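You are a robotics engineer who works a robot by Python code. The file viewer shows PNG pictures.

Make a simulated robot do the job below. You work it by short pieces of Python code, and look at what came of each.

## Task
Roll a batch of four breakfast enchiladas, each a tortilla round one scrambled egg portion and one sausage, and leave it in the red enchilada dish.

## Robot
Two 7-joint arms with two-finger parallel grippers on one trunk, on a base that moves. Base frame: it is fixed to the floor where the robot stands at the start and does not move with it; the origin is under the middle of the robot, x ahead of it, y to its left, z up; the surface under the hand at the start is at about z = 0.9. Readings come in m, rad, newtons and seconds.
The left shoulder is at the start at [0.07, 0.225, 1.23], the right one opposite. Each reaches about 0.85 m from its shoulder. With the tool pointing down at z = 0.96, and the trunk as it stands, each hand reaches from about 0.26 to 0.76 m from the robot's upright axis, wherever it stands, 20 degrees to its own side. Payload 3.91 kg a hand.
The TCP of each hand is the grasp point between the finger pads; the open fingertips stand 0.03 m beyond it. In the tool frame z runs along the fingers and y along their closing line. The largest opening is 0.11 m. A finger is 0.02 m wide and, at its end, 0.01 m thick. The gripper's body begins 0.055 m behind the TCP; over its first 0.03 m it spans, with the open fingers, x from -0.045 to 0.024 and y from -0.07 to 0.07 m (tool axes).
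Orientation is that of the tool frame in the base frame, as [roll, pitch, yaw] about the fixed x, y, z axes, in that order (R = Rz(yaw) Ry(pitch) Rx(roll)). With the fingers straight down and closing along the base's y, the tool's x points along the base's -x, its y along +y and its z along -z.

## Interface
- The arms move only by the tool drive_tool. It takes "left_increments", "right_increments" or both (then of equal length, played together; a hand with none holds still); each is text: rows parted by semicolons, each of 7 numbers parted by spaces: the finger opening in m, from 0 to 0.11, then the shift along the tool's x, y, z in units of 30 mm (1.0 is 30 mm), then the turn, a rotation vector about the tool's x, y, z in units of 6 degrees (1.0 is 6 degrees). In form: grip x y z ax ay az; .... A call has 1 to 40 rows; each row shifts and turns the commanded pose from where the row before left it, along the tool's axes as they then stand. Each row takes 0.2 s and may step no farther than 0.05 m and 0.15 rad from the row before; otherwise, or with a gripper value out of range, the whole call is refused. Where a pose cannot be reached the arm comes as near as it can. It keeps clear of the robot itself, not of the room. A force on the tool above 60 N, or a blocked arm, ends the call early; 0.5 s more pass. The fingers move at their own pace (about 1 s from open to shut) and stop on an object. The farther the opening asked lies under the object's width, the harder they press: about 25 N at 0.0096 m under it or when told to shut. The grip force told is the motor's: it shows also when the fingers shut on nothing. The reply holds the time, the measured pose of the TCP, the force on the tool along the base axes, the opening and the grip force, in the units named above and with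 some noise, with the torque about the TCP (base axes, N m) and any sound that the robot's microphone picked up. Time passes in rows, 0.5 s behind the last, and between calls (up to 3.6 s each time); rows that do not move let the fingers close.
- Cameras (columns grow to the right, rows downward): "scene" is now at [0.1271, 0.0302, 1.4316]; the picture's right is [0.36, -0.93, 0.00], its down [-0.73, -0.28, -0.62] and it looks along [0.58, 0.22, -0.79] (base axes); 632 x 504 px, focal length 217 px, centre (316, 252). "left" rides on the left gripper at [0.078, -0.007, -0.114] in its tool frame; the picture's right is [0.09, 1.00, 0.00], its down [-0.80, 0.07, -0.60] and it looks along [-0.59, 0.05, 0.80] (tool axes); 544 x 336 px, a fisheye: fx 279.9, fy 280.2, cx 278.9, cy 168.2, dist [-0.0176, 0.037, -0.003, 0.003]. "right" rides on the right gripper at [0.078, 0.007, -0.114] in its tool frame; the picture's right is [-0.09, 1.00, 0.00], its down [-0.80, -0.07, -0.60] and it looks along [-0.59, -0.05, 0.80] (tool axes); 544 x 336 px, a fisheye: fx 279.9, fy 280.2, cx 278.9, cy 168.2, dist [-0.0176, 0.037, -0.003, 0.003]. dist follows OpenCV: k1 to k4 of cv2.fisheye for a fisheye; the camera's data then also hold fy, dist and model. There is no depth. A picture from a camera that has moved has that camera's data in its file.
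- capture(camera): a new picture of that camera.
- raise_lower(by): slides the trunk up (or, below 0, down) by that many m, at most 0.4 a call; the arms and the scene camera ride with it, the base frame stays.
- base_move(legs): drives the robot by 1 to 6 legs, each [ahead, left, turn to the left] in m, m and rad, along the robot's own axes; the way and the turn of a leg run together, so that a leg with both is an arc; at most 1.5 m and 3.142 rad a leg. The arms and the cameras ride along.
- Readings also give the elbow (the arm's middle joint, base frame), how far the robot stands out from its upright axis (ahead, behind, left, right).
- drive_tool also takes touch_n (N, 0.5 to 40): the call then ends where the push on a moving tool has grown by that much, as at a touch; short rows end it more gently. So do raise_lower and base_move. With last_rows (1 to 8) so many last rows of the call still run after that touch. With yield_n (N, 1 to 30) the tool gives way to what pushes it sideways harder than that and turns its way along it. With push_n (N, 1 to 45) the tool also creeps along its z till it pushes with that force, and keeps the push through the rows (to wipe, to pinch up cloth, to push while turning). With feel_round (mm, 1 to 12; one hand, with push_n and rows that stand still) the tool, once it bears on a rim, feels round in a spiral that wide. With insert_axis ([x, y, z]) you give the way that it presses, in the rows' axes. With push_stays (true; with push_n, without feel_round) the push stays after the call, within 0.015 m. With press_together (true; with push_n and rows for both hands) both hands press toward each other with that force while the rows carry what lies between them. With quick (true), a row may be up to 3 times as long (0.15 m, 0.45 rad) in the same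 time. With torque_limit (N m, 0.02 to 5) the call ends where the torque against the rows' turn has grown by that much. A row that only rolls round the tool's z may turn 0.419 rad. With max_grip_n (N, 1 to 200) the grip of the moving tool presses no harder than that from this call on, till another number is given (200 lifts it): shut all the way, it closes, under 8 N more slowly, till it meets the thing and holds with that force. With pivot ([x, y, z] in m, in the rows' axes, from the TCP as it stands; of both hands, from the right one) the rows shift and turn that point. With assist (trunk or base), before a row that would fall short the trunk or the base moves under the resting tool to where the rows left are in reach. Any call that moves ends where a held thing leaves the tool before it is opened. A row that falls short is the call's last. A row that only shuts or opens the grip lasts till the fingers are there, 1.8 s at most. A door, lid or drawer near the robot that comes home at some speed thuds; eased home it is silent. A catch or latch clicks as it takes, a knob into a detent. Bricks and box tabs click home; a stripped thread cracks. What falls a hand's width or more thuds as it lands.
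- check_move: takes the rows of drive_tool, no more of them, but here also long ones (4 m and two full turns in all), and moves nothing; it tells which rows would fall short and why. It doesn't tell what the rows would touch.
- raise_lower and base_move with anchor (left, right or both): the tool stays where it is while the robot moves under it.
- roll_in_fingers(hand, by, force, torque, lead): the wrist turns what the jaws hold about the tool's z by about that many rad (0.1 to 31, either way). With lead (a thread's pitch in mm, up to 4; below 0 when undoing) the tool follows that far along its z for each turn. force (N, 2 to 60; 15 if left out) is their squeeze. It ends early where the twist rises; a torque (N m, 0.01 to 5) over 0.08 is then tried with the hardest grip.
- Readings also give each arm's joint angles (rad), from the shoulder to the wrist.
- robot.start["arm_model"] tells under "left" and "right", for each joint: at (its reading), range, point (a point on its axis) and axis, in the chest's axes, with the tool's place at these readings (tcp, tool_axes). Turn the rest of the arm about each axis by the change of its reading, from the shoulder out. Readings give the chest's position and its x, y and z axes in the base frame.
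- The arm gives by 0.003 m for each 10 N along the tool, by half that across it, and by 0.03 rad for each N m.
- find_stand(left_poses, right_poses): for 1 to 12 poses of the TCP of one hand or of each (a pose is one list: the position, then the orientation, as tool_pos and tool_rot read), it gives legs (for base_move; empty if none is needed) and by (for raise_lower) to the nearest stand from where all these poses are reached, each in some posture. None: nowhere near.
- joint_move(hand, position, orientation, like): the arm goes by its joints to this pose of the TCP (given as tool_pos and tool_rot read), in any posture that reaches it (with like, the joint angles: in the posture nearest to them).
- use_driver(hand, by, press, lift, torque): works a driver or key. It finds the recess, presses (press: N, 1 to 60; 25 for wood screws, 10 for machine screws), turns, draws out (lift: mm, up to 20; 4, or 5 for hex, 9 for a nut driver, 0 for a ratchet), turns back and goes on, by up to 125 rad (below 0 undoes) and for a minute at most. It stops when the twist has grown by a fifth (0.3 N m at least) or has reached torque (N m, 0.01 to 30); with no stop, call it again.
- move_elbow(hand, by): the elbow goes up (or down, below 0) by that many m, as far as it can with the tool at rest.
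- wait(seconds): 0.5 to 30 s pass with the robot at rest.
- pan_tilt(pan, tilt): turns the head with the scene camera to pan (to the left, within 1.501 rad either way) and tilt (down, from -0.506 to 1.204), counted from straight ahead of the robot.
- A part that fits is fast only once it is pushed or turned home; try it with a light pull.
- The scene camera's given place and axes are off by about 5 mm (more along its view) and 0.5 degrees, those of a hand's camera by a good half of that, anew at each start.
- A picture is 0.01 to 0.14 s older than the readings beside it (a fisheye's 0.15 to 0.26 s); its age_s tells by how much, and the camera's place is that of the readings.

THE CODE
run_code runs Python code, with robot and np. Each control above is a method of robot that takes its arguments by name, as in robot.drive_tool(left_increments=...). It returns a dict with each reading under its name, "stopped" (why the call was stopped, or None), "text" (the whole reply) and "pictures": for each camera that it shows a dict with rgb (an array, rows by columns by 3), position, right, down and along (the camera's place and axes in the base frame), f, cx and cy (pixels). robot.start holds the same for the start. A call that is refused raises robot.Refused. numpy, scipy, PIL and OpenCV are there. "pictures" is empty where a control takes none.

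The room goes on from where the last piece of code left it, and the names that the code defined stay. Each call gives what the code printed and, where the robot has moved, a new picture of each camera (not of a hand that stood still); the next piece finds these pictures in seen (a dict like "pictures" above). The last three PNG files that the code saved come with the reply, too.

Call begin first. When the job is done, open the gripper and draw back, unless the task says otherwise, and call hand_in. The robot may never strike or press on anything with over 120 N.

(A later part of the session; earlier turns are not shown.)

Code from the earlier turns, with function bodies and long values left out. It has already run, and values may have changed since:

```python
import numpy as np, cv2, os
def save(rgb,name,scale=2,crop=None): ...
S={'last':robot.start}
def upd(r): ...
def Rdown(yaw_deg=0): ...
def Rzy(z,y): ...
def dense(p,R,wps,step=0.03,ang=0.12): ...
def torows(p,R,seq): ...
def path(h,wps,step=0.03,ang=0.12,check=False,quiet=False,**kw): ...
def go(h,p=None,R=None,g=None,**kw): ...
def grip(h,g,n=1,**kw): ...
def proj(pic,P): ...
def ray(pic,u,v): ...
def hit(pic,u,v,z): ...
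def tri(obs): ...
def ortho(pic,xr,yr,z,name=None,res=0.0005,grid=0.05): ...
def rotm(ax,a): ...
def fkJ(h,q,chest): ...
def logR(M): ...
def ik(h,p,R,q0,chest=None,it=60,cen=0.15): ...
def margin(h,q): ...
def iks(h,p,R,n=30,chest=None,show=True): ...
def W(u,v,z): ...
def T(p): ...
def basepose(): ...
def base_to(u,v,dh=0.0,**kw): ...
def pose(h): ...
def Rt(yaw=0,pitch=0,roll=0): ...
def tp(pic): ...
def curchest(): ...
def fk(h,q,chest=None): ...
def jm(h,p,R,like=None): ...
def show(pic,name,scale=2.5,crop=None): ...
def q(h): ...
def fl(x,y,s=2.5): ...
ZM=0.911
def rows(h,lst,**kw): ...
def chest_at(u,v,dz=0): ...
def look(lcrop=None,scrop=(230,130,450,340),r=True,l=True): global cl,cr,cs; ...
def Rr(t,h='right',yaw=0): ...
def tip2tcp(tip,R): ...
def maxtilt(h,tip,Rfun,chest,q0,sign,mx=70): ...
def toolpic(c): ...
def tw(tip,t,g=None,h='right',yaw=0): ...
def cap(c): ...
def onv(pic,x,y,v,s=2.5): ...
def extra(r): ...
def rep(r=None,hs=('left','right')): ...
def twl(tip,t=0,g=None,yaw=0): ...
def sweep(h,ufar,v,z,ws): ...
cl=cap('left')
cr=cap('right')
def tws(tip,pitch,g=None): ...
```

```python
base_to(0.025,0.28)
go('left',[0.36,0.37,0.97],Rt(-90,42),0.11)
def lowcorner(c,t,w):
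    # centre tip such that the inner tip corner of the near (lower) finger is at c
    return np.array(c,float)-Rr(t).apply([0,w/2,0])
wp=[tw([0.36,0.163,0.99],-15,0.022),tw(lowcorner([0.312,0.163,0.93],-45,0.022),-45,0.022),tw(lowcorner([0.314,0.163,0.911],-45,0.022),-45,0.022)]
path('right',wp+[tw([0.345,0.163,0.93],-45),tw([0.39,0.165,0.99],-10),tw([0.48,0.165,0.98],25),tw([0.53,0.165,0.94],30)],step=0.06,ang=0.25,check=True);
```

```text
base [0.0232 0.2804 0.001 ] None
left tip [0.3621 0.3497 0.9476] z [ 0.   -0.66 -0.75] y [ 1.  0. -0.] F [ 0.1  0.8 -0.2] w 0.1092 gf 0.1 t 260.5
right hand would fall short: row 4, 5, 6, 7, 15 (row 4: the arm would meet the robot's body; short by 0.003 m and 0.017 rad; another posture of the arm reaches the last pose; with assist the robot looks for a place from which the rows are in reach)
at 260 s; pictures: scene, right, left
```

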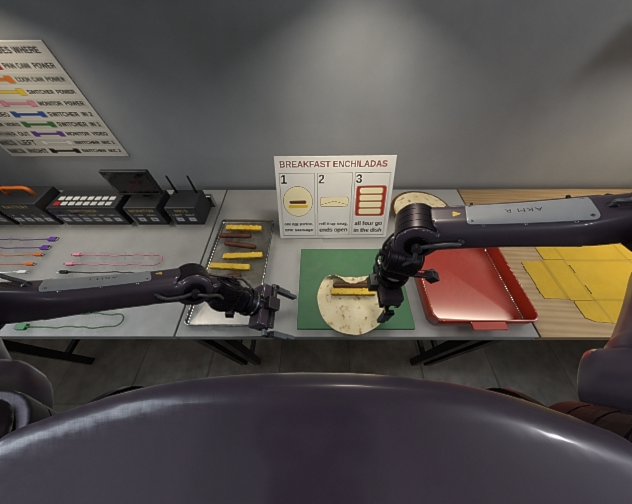

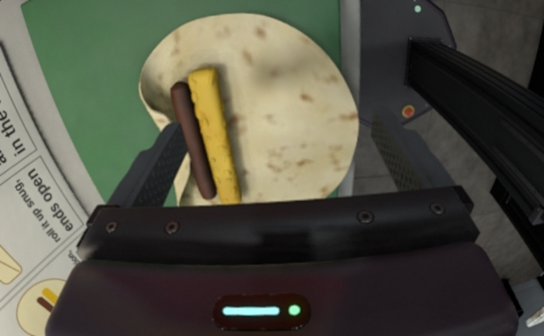

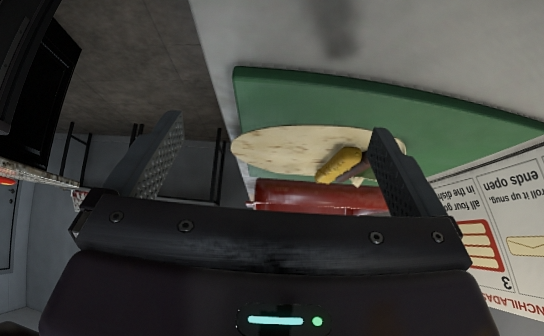

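```python
base_to(-0.025,0.28)
go('left',[0.35,0.37,0.97],Rt(-90,42),0.11)
r=path('right',wp+[tw([0.345,0.163,0.93],-45),tw([0.39,0.165,0.99],-10)],step=0.06,ang=0.25,check=True)
if 'every row' in r['text']:
    path('right',wp,step=0.015,max_grip_n=20)
    robot.wait(seconds=0.5)
    cl=cap('left'); show(cl,'a.png',5,(170,120,400,270)); cr=cap('right'); show(cr,'b.png',2.5)
```

```text
base [-0.0249  0.2834  0.002 ] None
left tip [0.3523 0.3497 0.946 ] z [ 0.   -0.67 -0.75] y [ 1.  0. -0.] F [ 0.1  0.4 -0.3] w 0.1092 gf 0.0 t 262.9
every row is in reach
right tip [0.3216 0.1619 0.9192] z [ 0.71 -0.   -0.71] y [-0.71  0.   -0.71] F [-0.   0.4 -0.4] w 0.0224 gf 0.3 t 266.5
at 267 s; pictures: scene, right, left, a.png, b.png
```

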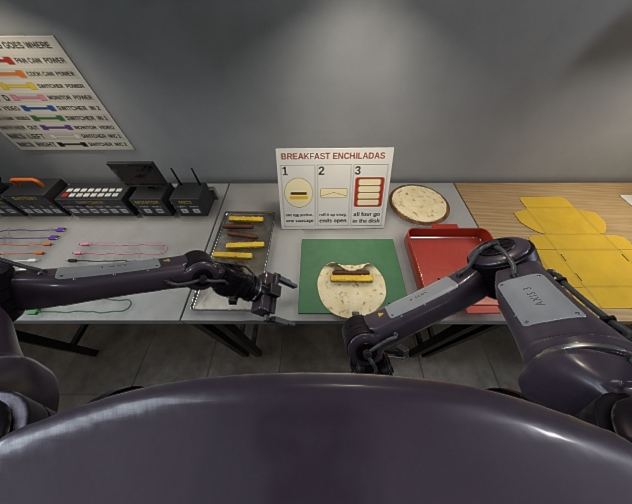

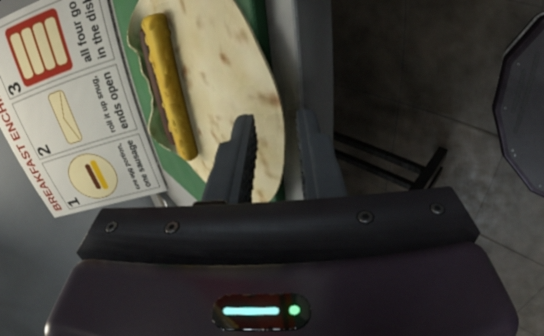

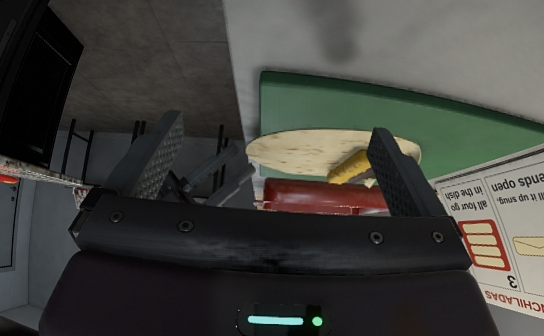

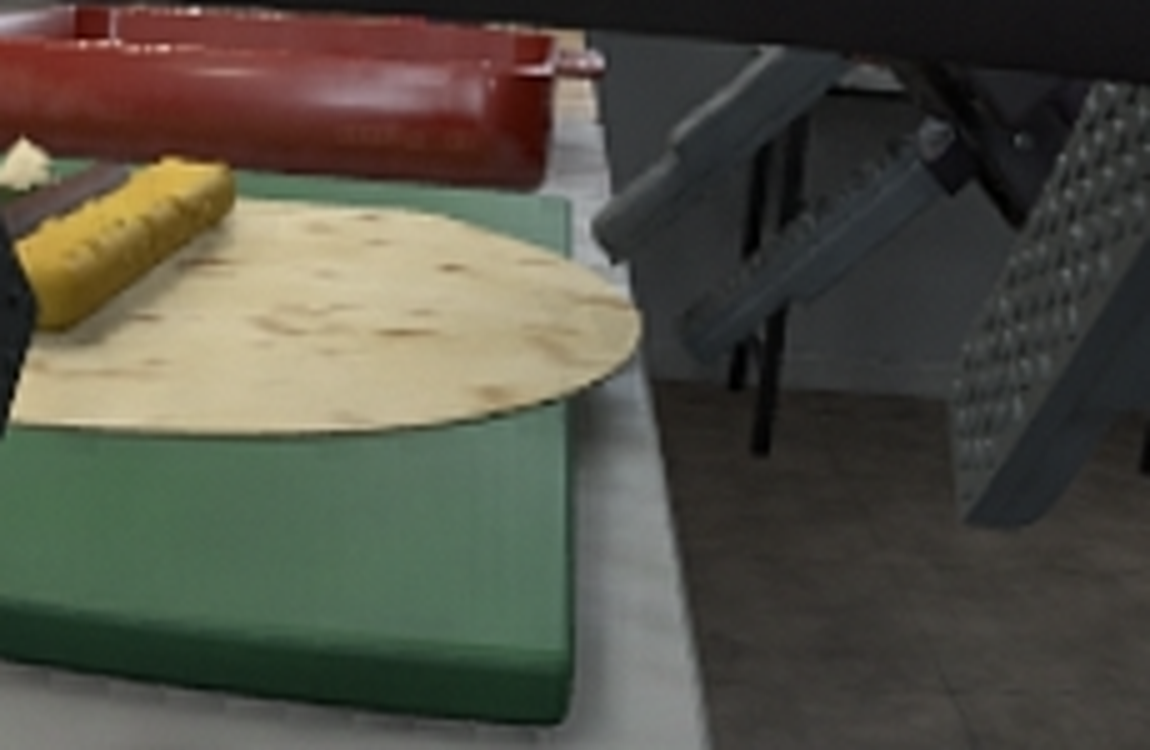

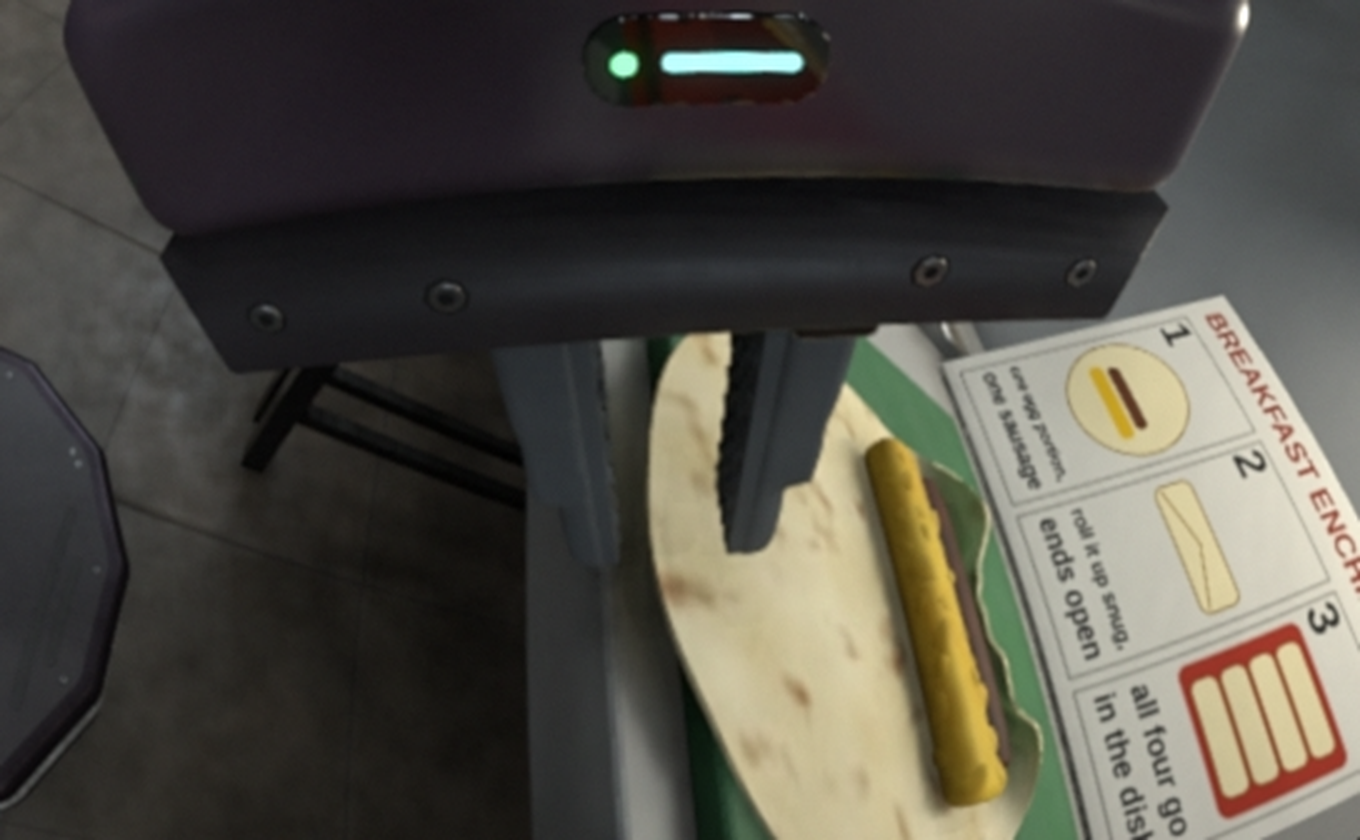

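```python
def twc(c,t,w): return tw(lowcorner(c,t,w),t,w)
path('right',[twc([0.315,0.163,0.9085],-45,0.022),twc([0.328,0.163,0.9085],-45,0.022)],step=0.003)
cl=cap('left'); show(cl,'a.png',6,(220,130,380,240))
path('right',[twc([0.333,0.163,0.914],-45,0.022),twc([0.341,0.163,0.924],-47,0.022)],step=0.003)
cl=cap('left'); show(cl,'b.png',6,(220,130,380,240)); cr=cap('right'); show(cr,'c.png',4,(160,120,400,336))
```

```text
right tip [0.3358 0.1637 0.9175] z [ 0.71 -0.   -0.71] y [-0.71  0.   -0.71] F [ 0.6 -0.6  0.1] w 0.0224 gf 0.0 t 269.5
right tip [0.3478 0.1638 0.9301] z [ 0.73  0.01 -0.68] y [-0.68 -0.   -0.73] F [ 0.7 -0.3 -0.4] w 0.0224 gf 0.1 t 271.3
at 271 s; pictures: scene, right, a.png, b.png, c.png
```

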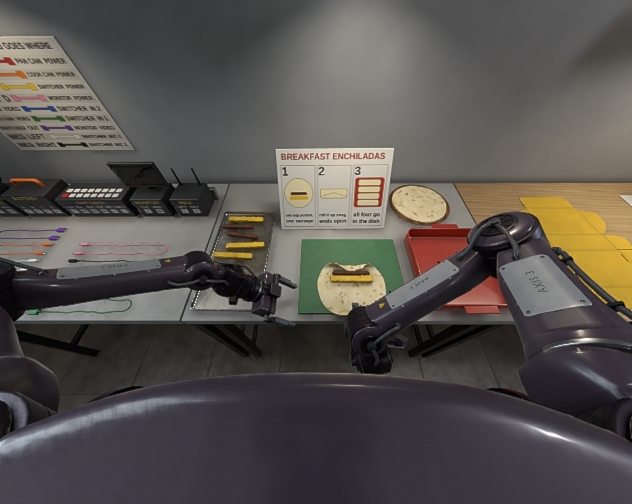

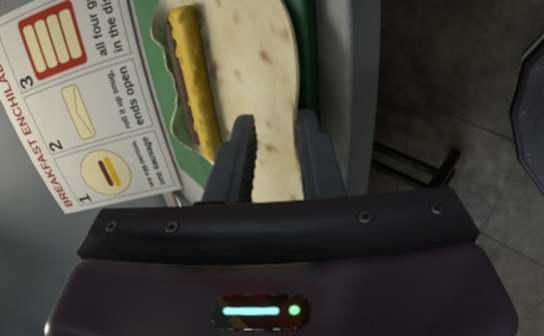

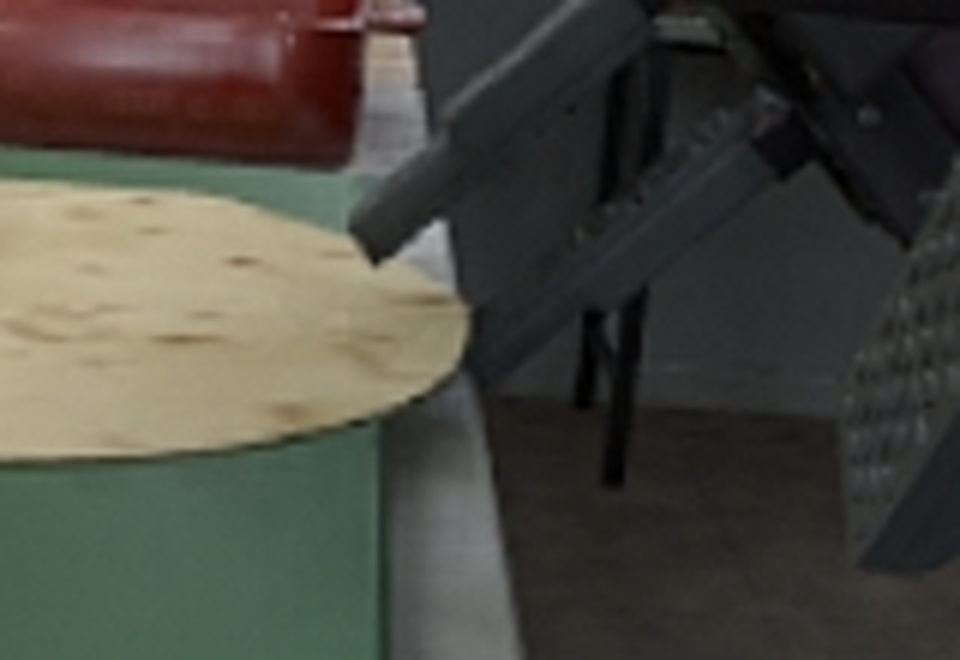

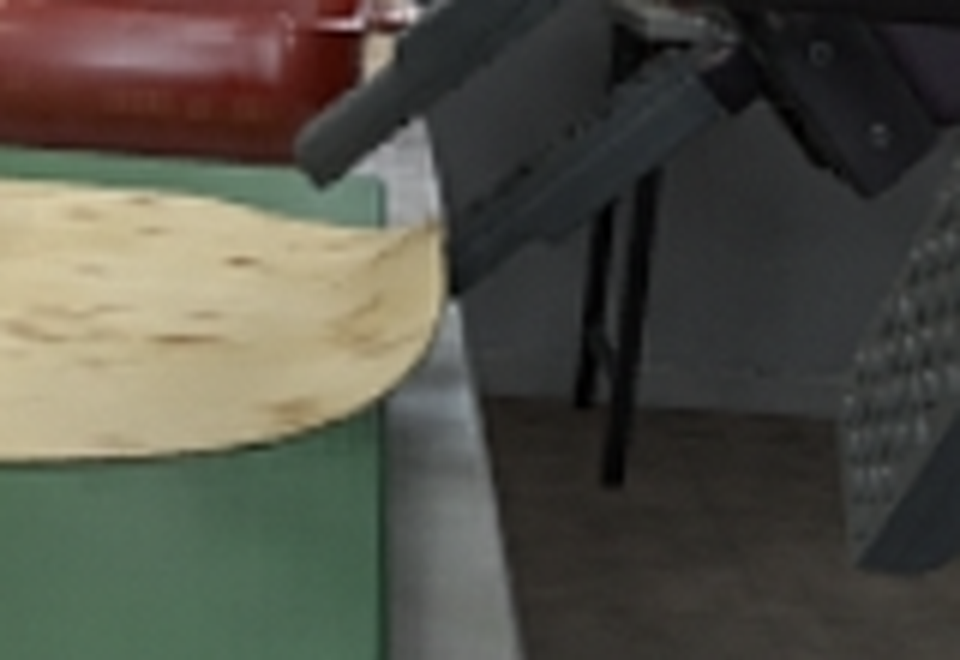

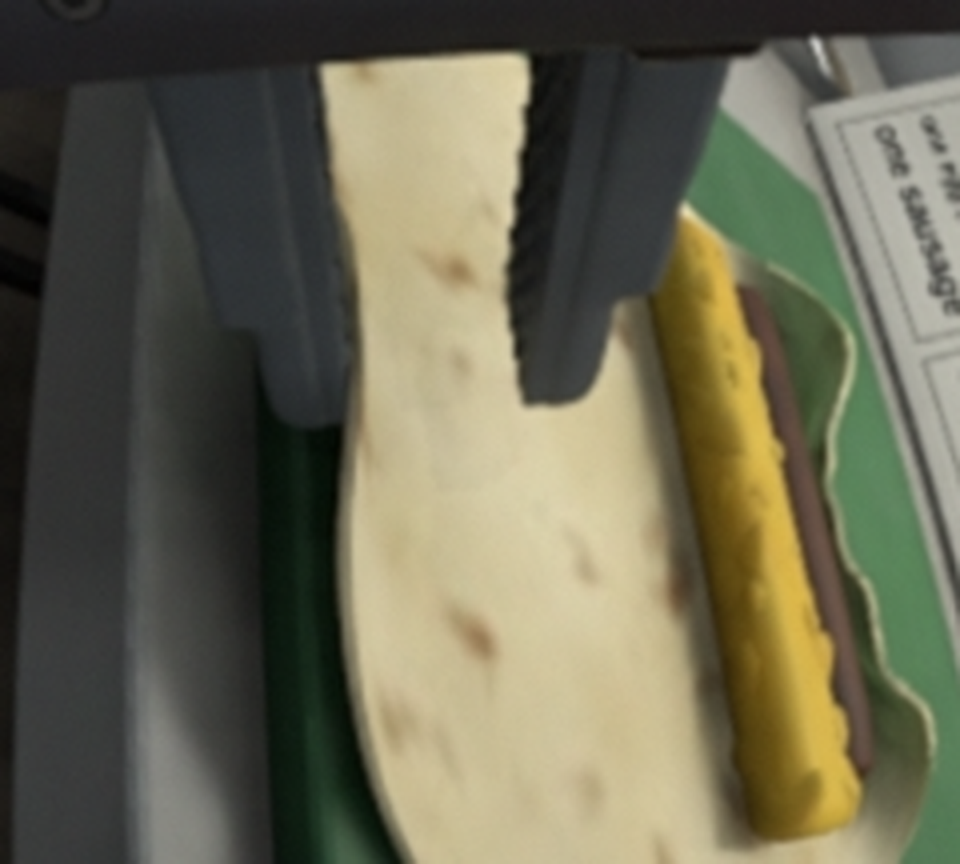

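```python
path('right',[twc([0.342,0.163,0.925],-47,w) for w in (0.016,0.010,0.005)],step=0.01)
grip('right',0.0,1,max_grip_n=8)
path('right',[tw([0.355,0.163,0.945],-40),tw([0.378,0.163,0.972],-25),tw([0.405,0.163,0.988],-10)],step=0.008,ang=0.1)
go('left',[0.42,0.39,0.985],Rt(-90,45),0.11)
base_to(0.08,0.28,anchor='right'); rep()
cl=cap('left'); show(cl,'a.png',2.5); cr=cap('right'); show(cr,'b.png',2.5)
```

```text
right tip [0.3432 0.1628 0.9281] z [ 0.73 -0.   -0.68] y [-0.68  0.   -0.73] F [-0.2  0.5 -0.8] w 0.006 gf 0.0 t 272.3
right tip [0.3428 0.1629 0.9281] z [ 0.73 -0.   -0.68] y [-0.68  0.   -0.73] F [0.3 0.1 0.2] w 0.0022 gf 15.0 t 272.6
right tip [0.4053 0.1627 0.9868] z [ 0.17 -0.   -0.99] y [-0.99 -0.   -0.17] F [-0.8  0.6  0.4] w 0.0022 gf 15.3 t 276.2
left tip [0.4191 0.3688 0.9655] z [-0.   -0.71 -0.71] y [ 1. -0. -0.] F [-0.1  0.6 -0.5] w 0.1092 gf 0.1 t 277.5
base [0.081  0.2805 0.005 ] None
left tip [0.5247 0.3639 0.965 ] z [ 0.   -0.7  -0.71] y [ 1. -0.  0.] F [-0.2  0.2 -0.1] w 0.1092 gf 0.1 t 280.6
right tip [0.4053 0.1622 0.9865] z [ 0.17 -0.   -0.98] y [-0.98 -0.   -0.17] F [0.3 0.1 0.2] w 0.0022 gf 15.8 t 280.6
at 281 s; pictures: scene, right, left, a.png, b.png
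```

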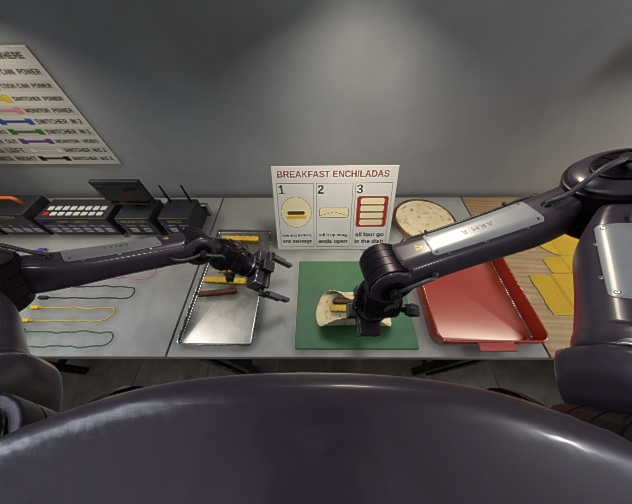

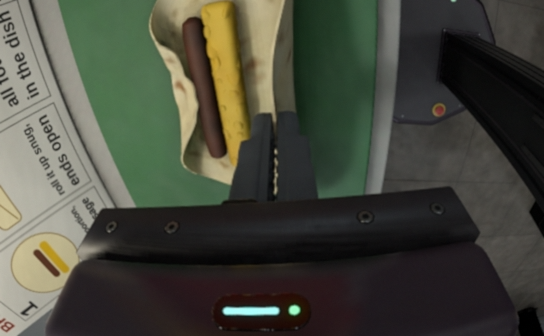

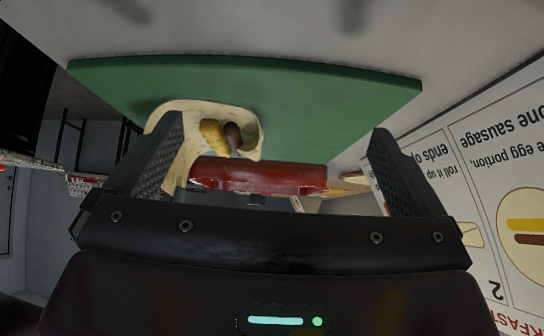

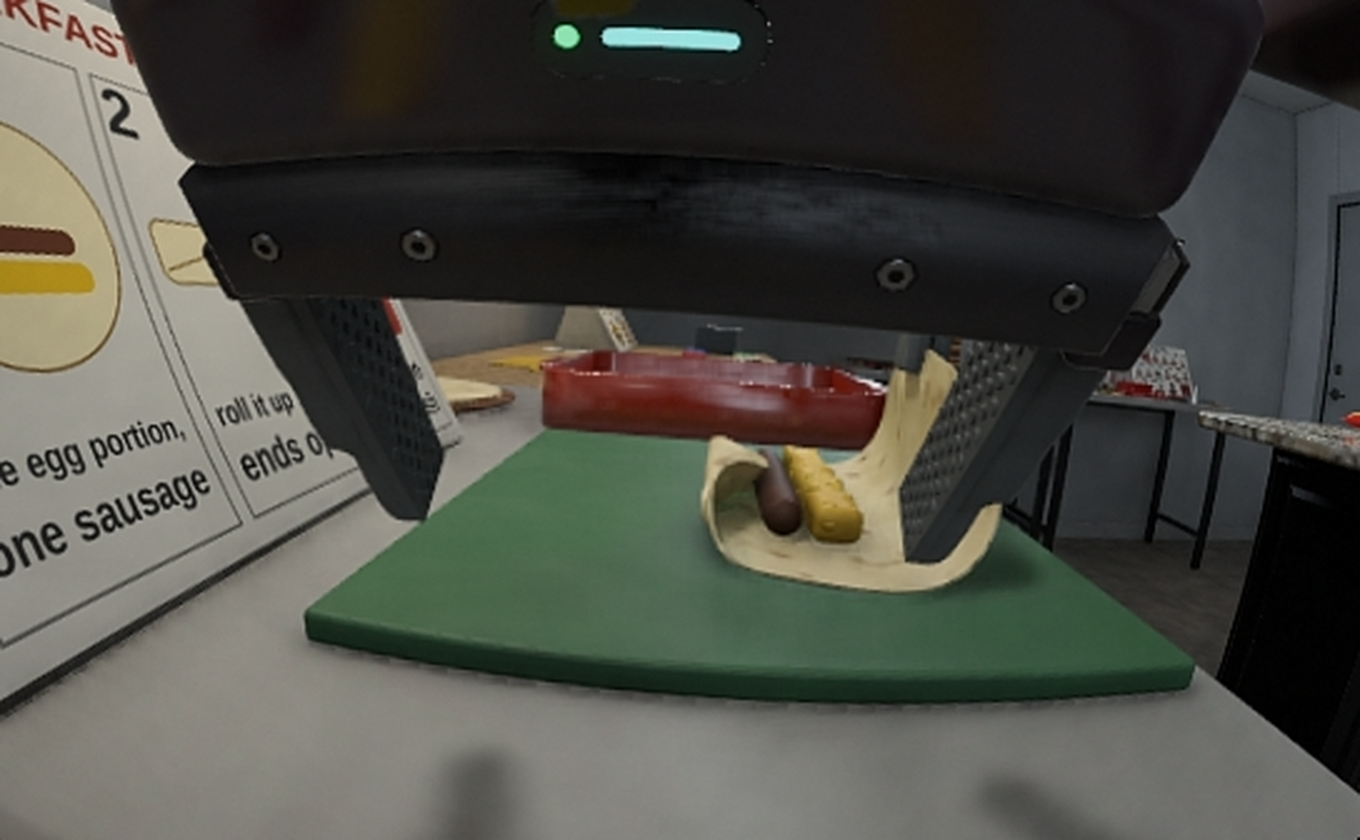

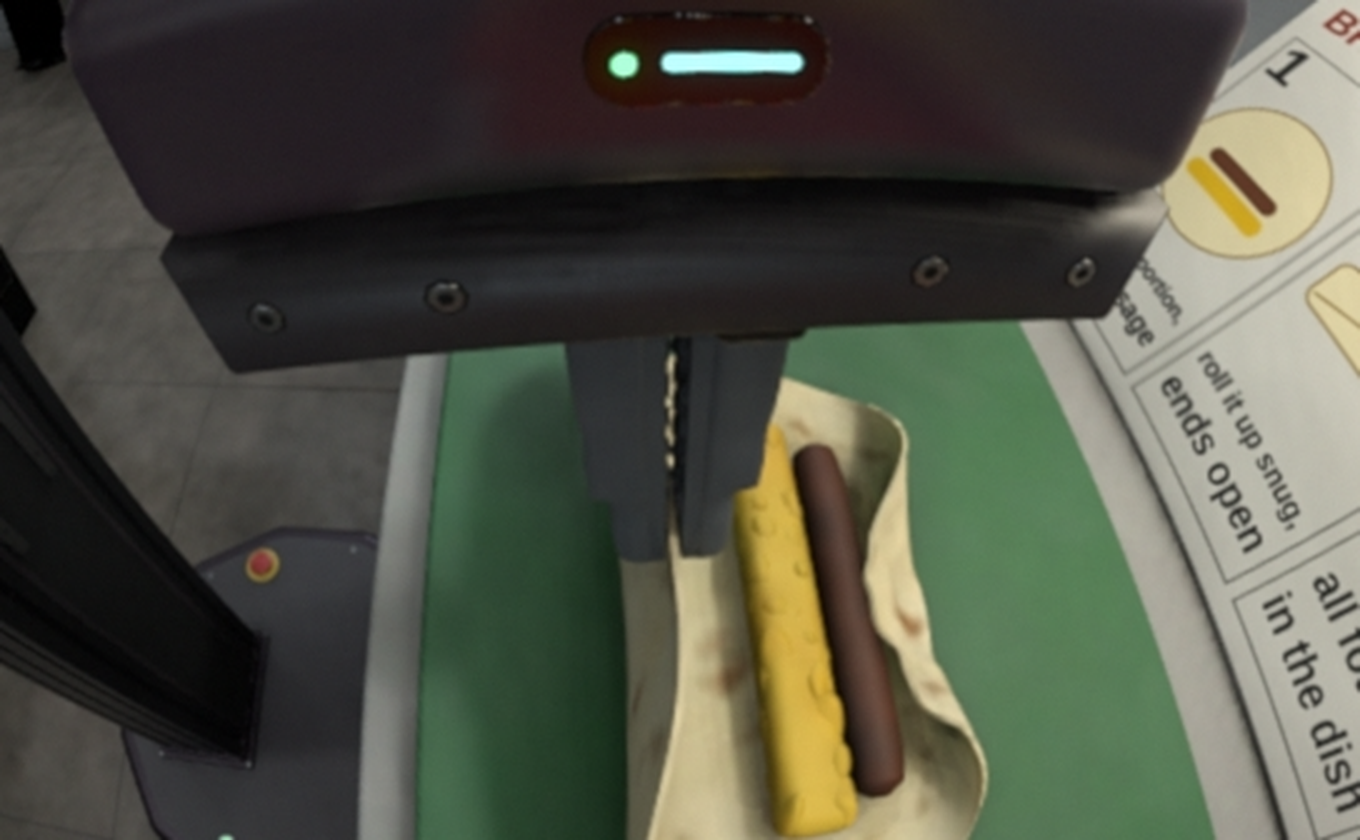

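```python
wpl=[tws([0.54,0.30,0.96],70,0.0),tws([0.54,0.22,0.945],71,0.0),tws([0.537,0.207,0.934],71,0.0)]
r=path('left',wpl+[tws([0.48,0.207,0.945],71,0.0)],step=0.05,check=True)
if 'every row' in r['text']:
    path('left',wpl,step=0.015,max_grip_n=6)
    robot.wait(seconds=0.5)
    cl=cap('left'); show(cl,'a.png',2.5); cr=cap('right'); show(cr,'b.png',2.5)
```

```text
every row is in reach
left tip [0.5409 0.2164 0.9352] z [ 0.01 -0.9  -0.43] y [ 1.   -0.    0.02] F [ 0.8  9.7 21.3] w 0.0647 gf 0.0 t 284.4
at 286 s; pictures: scene, left, a.png, b.png
```

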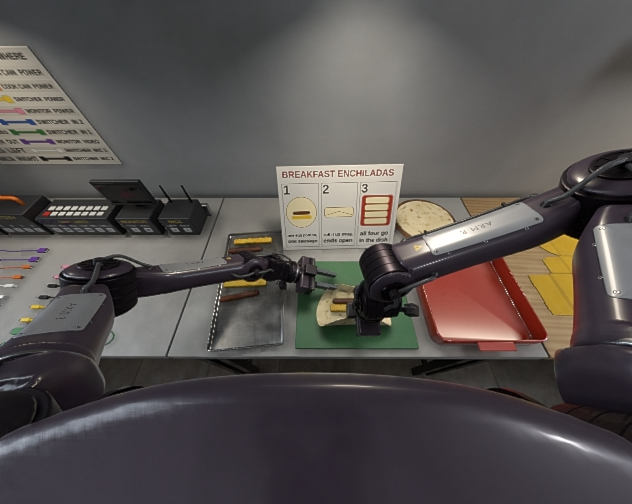

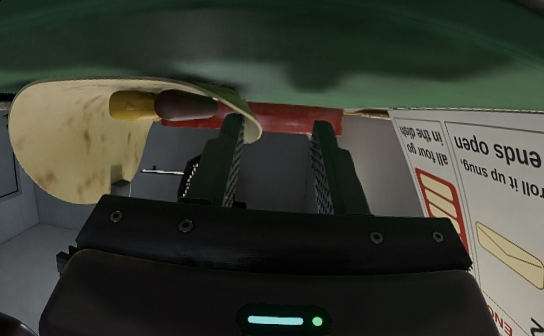

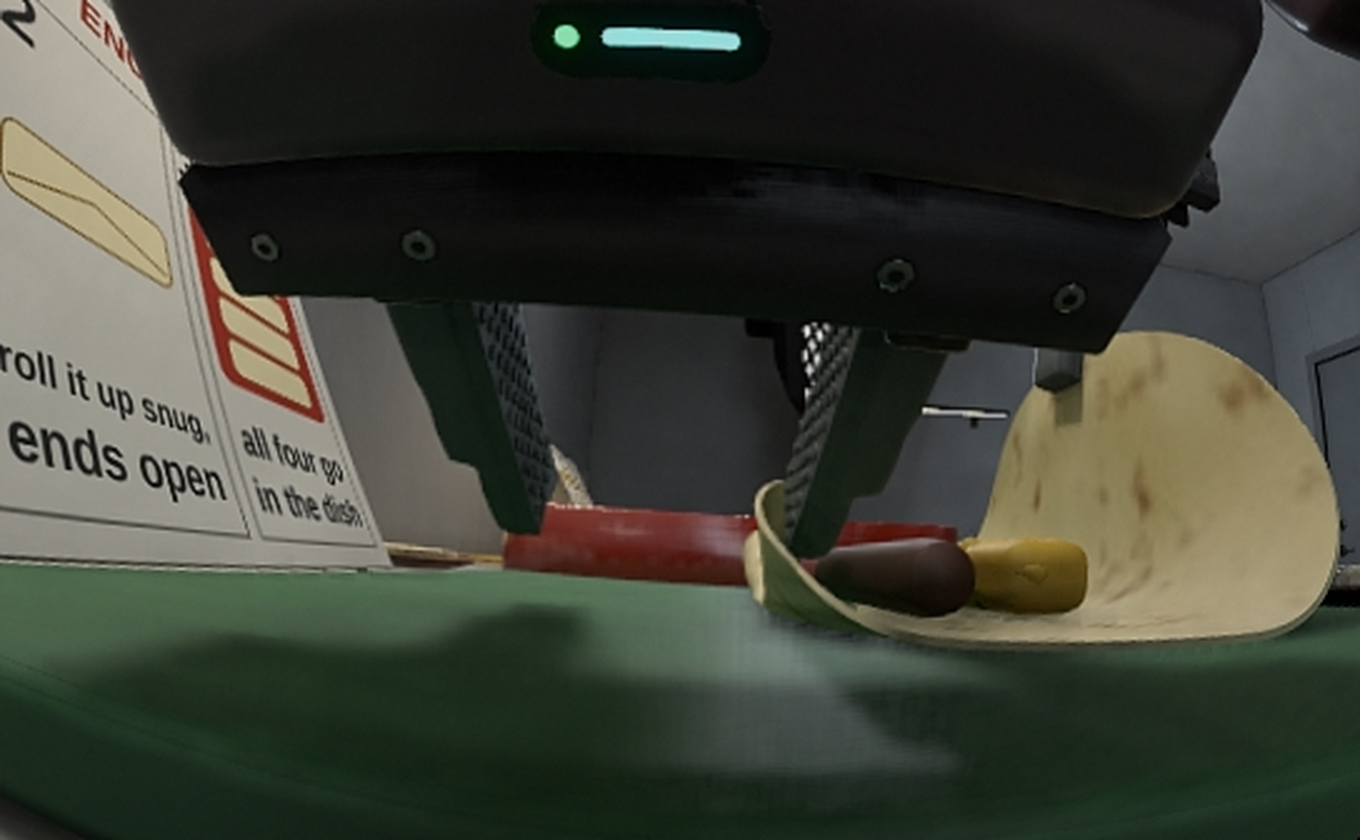

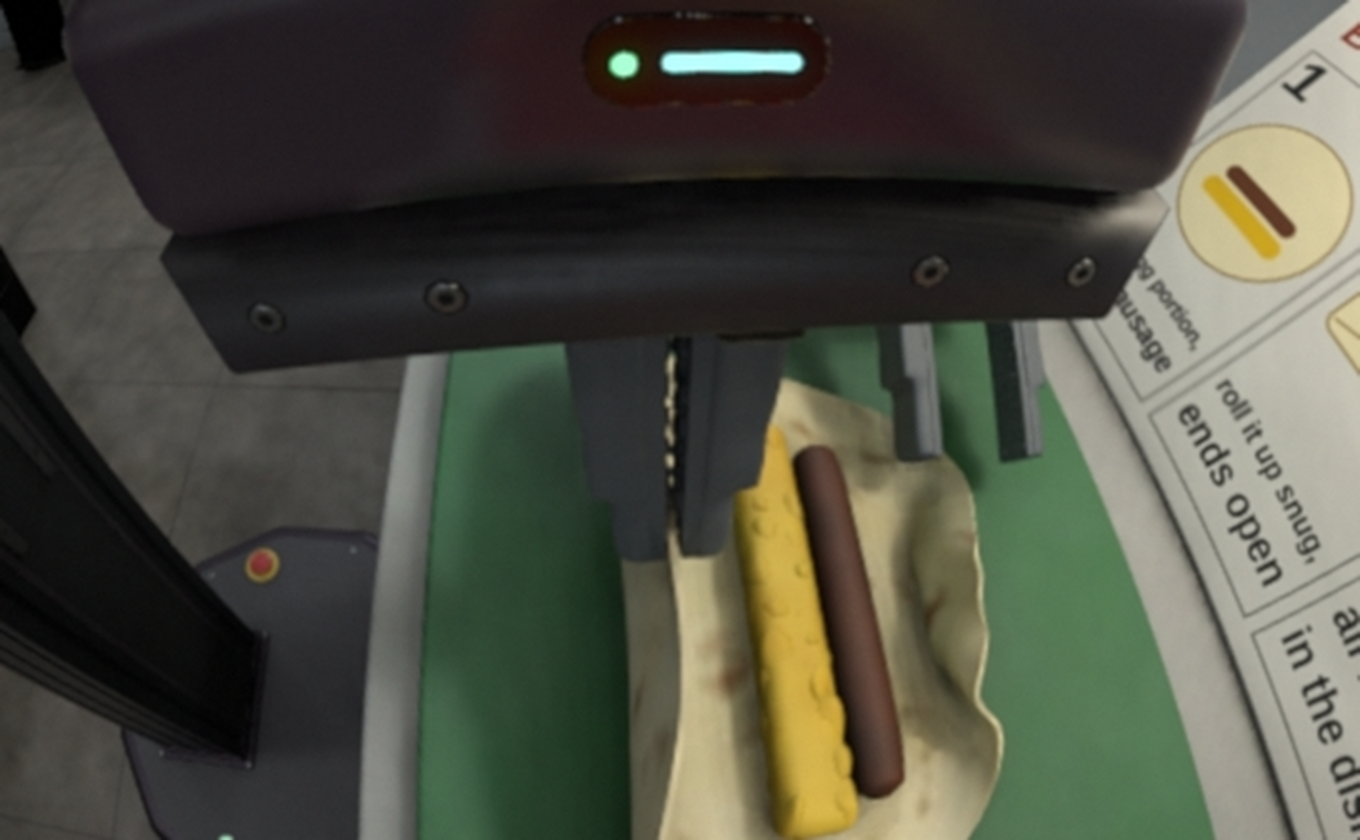

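```python
print(S['last']['text'][:600])
p,R=pose('left')
go('left',p+[0,0,0.07],R,0.06,step=0.012,max_grip_n=20)
path('left',[twl([0.52,0.42,1.08],0,0.06)],step=0.025)
robot.wait(seconds=0.5)
cs=cap('scene'); ortho(cs,(0.30,0.85),(-0.05,0.75),0.912,'a.png',res=0.0006)
go('left',[0.56,0.55,1.10],Rt(-90,0),0.11); robot.wait(seconds=0.5)
cl=cap('left'); ortho(cl,(0.30,0.85),(0.30,0.72),0.912,'b.png',res=0.0005)
```

```text
clock: 284.4
left_tool_pos: [0.4867, 0.3388, 0.9481]
left_tool_rot: [3.102, 1.125, 1.72]
left_force: [-1.0, 9.7, 21.3]
left_wrist_torque: [3.57, 0.59, -0.09]
left_gripper_width: 0.0647
left_gripper_force: 0.0
left_joint angles: [1.016, 0.592, -1.785, 1.412, -0.188, 0.469, 0.791]
left_elbow: [0.2442, 0.7139, 1.2365]
right_tool_pos: [0.3638, 0.2342, 1.0171]
right_tool_rot: [-2.967, -0.003, -1.386]
right_force: [-0.5, 0.1, 0.8]
right_wrist_torque: [0.0, 0.01, -0.01]
right_gripper_width: 0.0022
right_gripper_force: 15.8
right_joint angles: [1.691, 0.546, -2.128, 2.297, -1.143, -0.414, 1.674]
right
left tip [0.5381 0.2158 1.0009] z [ 0.   -0.95 -0.33] y [ 1. -0.  0.] F [ 0.   0.  -0.3] w 0.0597 gf 0.1 t 290.1
left tip [0.5198 0.4202 1.0826] z [-0.01  0.   -1.  ] y [ 1.    0.01 -0.01] F [-0.8 -0.5 -1.1] w 0.0597 gf 0.1 t 293.7
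left tip [0.5606 0.5496 1.0683] z [ 0.01 -0.01 -1.  ] y [ 1.   -0.    0.01] F [0.4 0.3 0.4] w 0.1104 gf 0.0 t 296.8
at 297 s; pictures: scene, left, a.png, b.png
```

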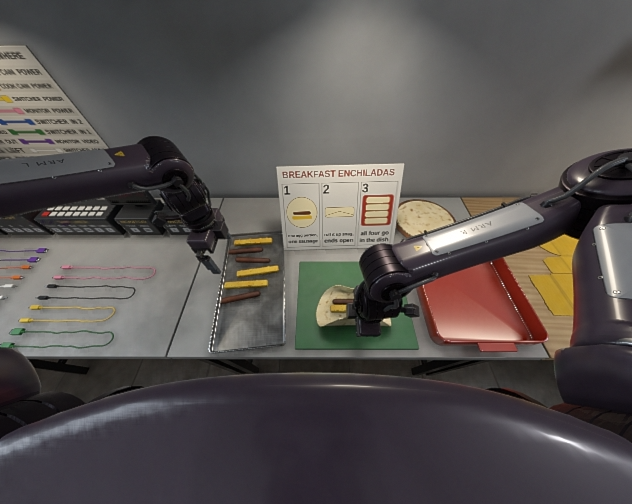

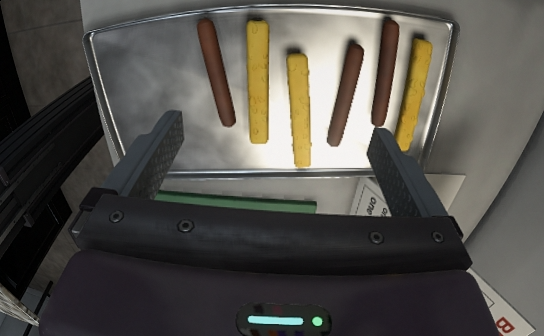

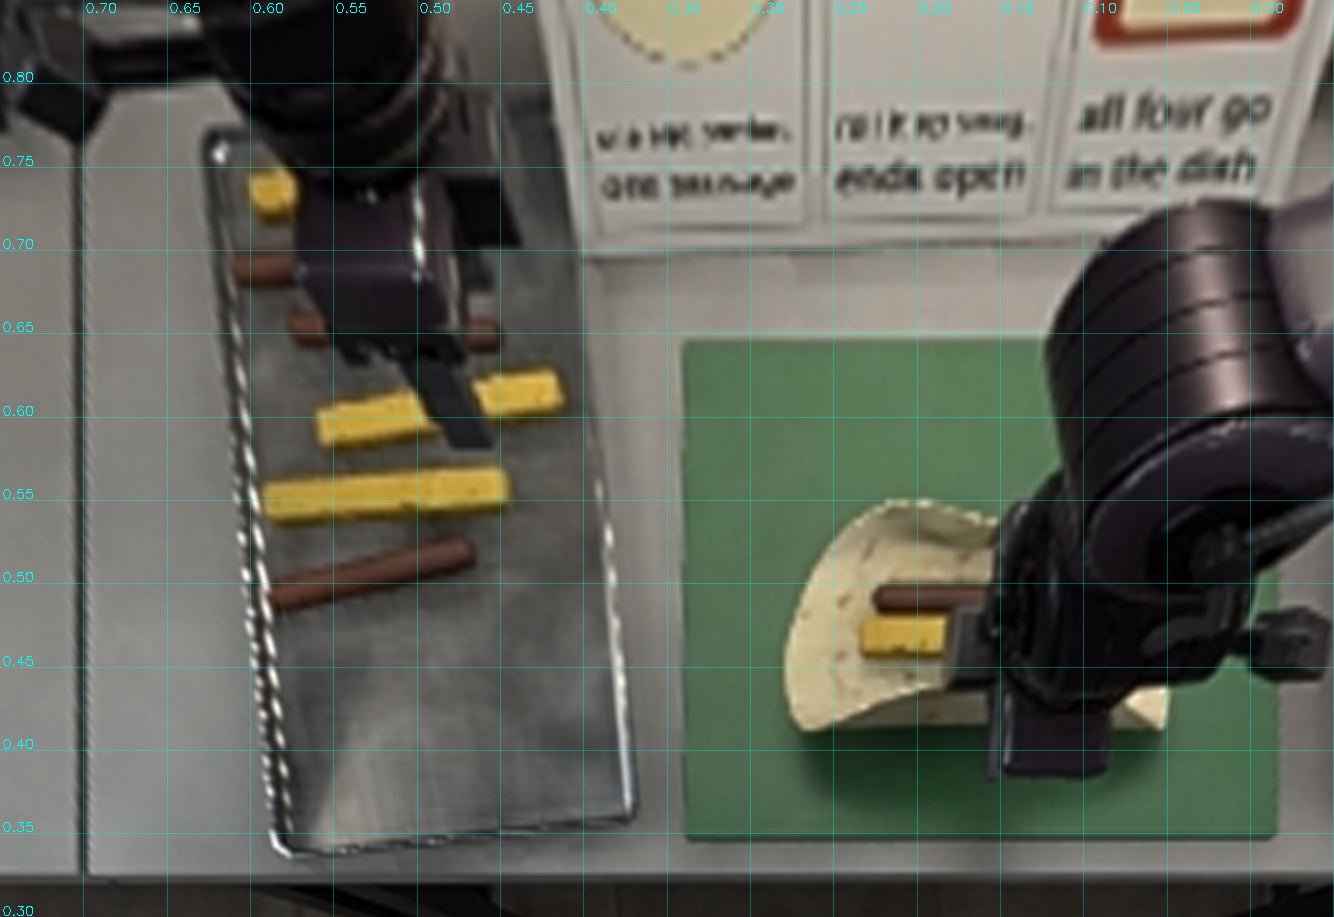

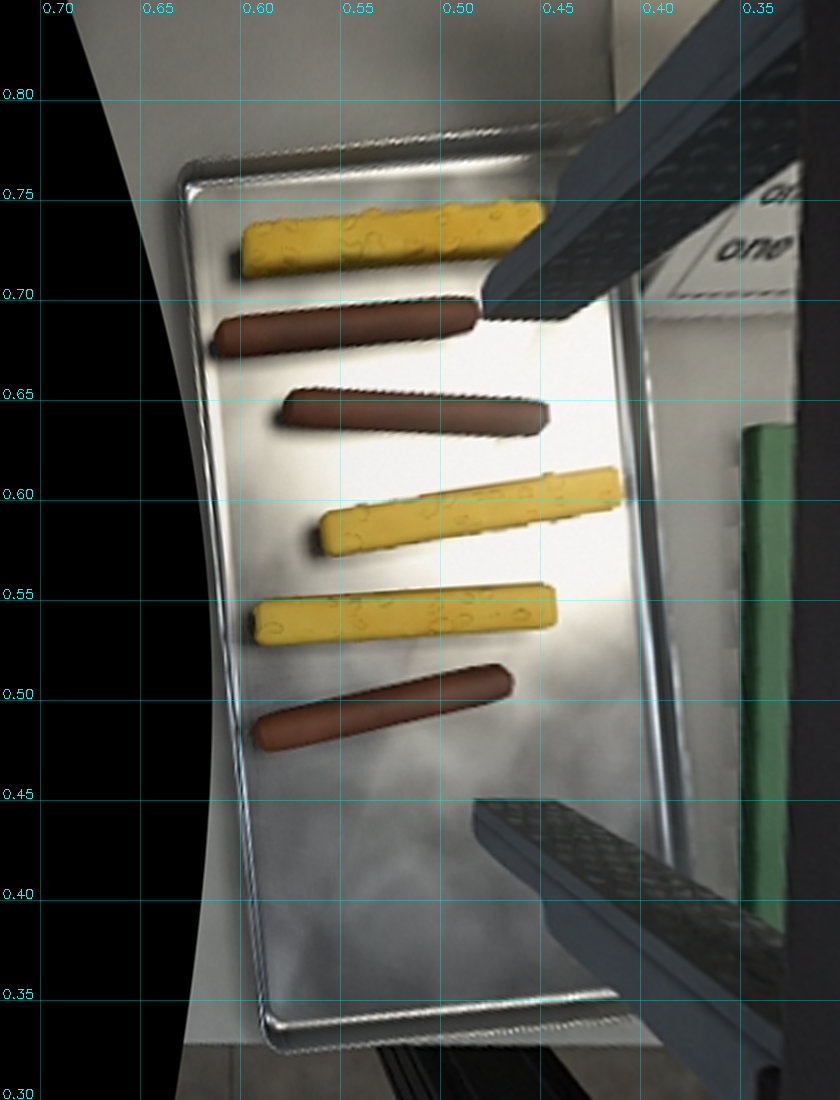

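```python
HP=[(x,y,z) for x in (-0.045,0.024) for y in (-0.07,0.07) for z in (-0.055,-0.11)]
HP+=[(x,y,z) for x in (0.07,0.112) for y in (-0.03,0.03) for z in (-0.105,-0.15)]
HP+=[(x,y,z) for x in (-0.05,0.05) for y in (-0.05,0.05) for z in (-0.14,-0.22)]
HP=np.array(HP)
def hmap(P):
    u,v=P[:,0],P[:,1]; h=np.where(u>0.31,0.913,0.0)
    h=np.where((u>0.31)&(u<0.80)&(v>0.35)&(v<0.70),0.93,h)
    h=np.where((u>0.31)&(u<0.71)&(v>-0.37)&(v<-0.025),0.962,h)
    h=np.where((u>0.68)&(v>-0.04)&(v<0.44),np.minimum(0.913+(u-0.68)*4,1.22),h)
    h=np.where(u>0.97,3,h)
    return h
def clearance(seq):
    worst=9
    for p,R,g in seq:
        P=p+R.apply(HP); c=(P[:,2]-hmap(P)); i=c.argmin()
        if c[i]<worst: worst=c[i]; wp_=P[i]
    return worst,wp_
_path=path
def path(h,wps,step=0.03,ang=0.12,check=False,quiet=False,minclear=0.004,**kw):
    p,R=pose(h)
    w2=[(w[0],w[1],0) for w in wps]
    c,P=clearance(dense(p,R,w2,0.02,0.1))
    if c<minclear:
        print('LOW CLEARANCE %.3f at'%c,P.round(3))
        if not check: raise RuntimeError('clearance')
    return _path(h,wps,step=step,ang=ang,check=check,quiet=quiet,**kw)
path('left',[twl([0.555,0.366,0.98],0,0.10,6),twl([0.555,0.366,0.935],0,0.10,6)],step=0.025)
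robot.wait(seconds=0.5)
cl=cap('left'); ortho(cl,(0.40,0.72),(0.28,0.50),0.912,'a.png',res=0.0004,grid=0.02); show(cl,'b.png')
```

```text
left tip [0.5558 0.3669 0.9352] z [-0.  0. -1.] y [ 0.99  0.11 -0.  ] F [ 0.1 -0.  -0.4] w 0.1003 gf 0.0 t 300.7
at 302 s; pictures: scene, left, a.png, b.png
```

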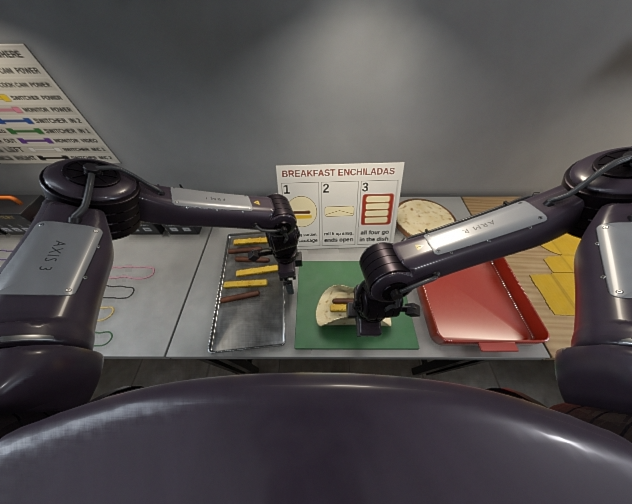

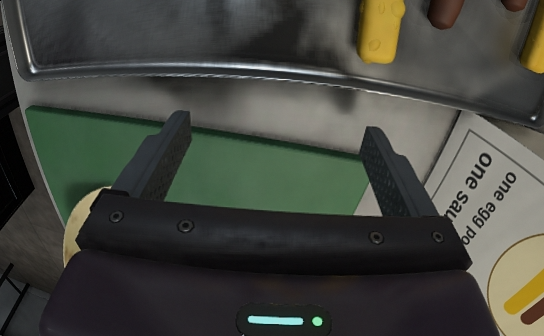

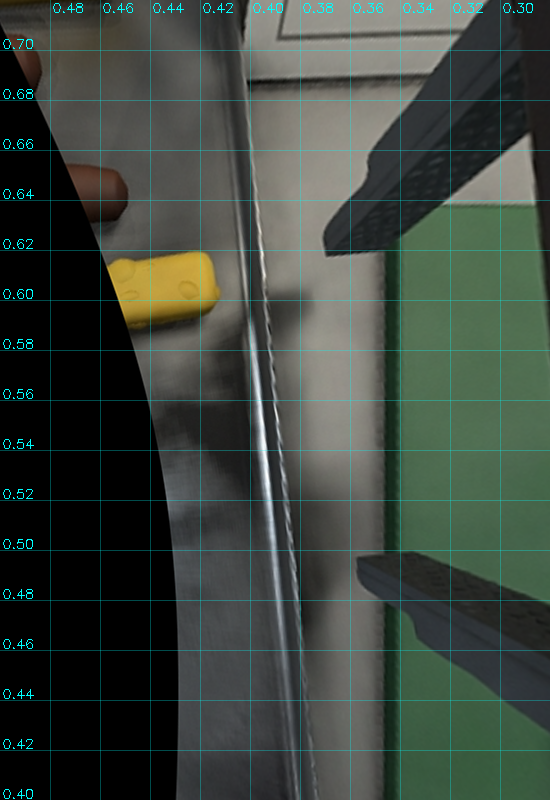

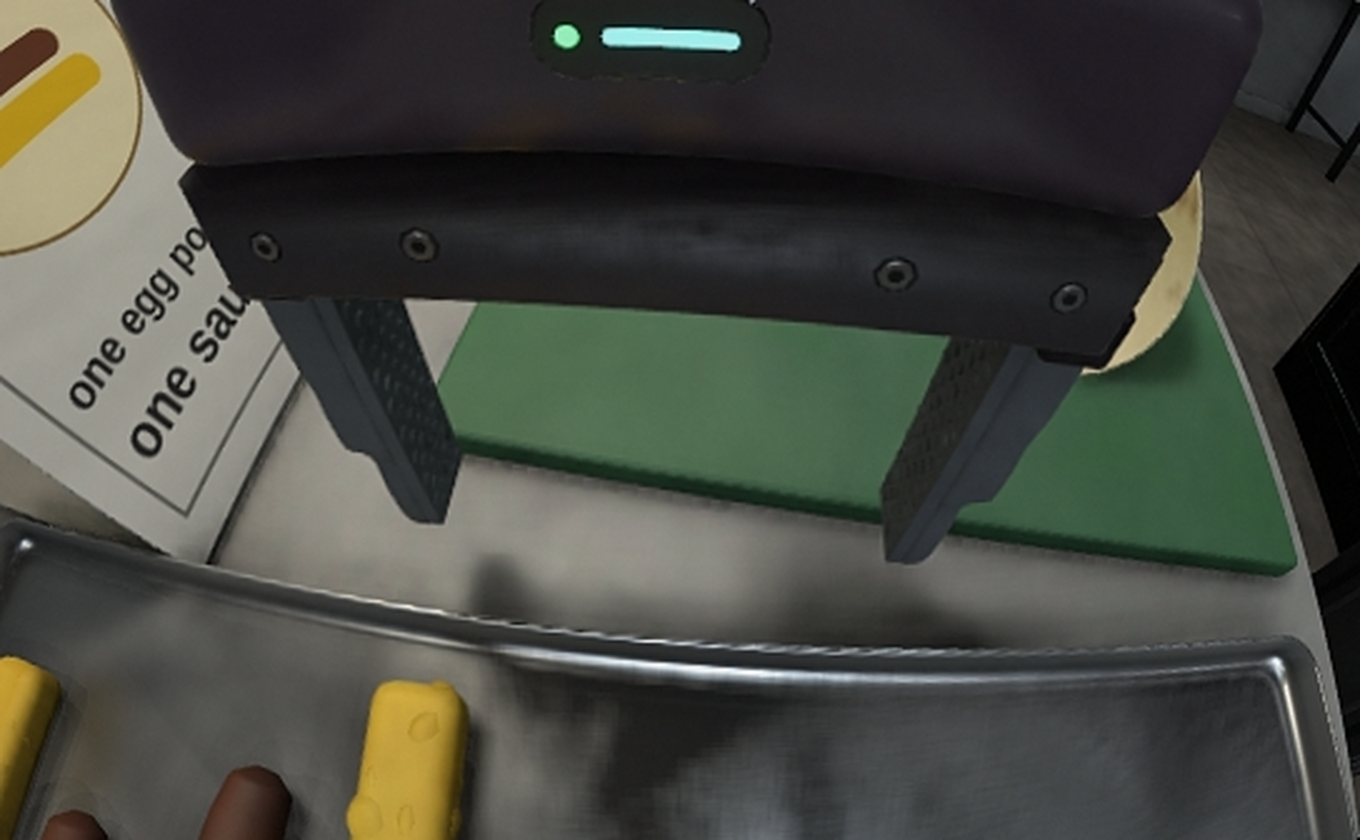

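```python
path('left',[twl([0.56,0.368,0.9065],0,0.10,6)],step=0.007,touch_n=4)
path('left',[twl([0.561,0.41,0.9065],0,0.10,5),twl([0.568,0.454,0.9065],0,0.10,0)],step=0.005,touch_n=12)
path('left',[twl([0.568,0.446,0.908],0,0.10,0),twl([0.568,0.446,0.96],0,0.10,0),twl([0.57,0.58,1.06],0,0.11,0)],step=0.02)
robot.wait(seconds=0.5)
cl=cap('left'); ortho(cl,(0.30,0.85),(0.36,0.74),0.912,'b.png',res=0.0005)
cs=cap('scene'); ortho(cs,(0.30,0.85),(-0.05,0.75),0.912,'a.png',res=0.0006);
```

```text
left tip [0.562  0.3663 0.9073] z [ 0. -0. -1.] y [0.99 0.11 0.  ] F [0.3 0.  0. ] w 0.1003 gf 0.1 t 303.2
left tip [0.5675 0.4543 0.9054] z [-0. -0. -1.] y [ 1.  0. -0.] F [-1.1 -3.5  1.4] w 0.1002 gf 0.5 t 307.4
left tip [0.569  0.579  1.0584] z [ 0. -0. -1.] y [ 1. -0.  0.] F [0.7 0.3 0.7] w 0.1098 gf 0.0 t 311.3
at 312 s; pictures: scene, left, b.png, a.png
```

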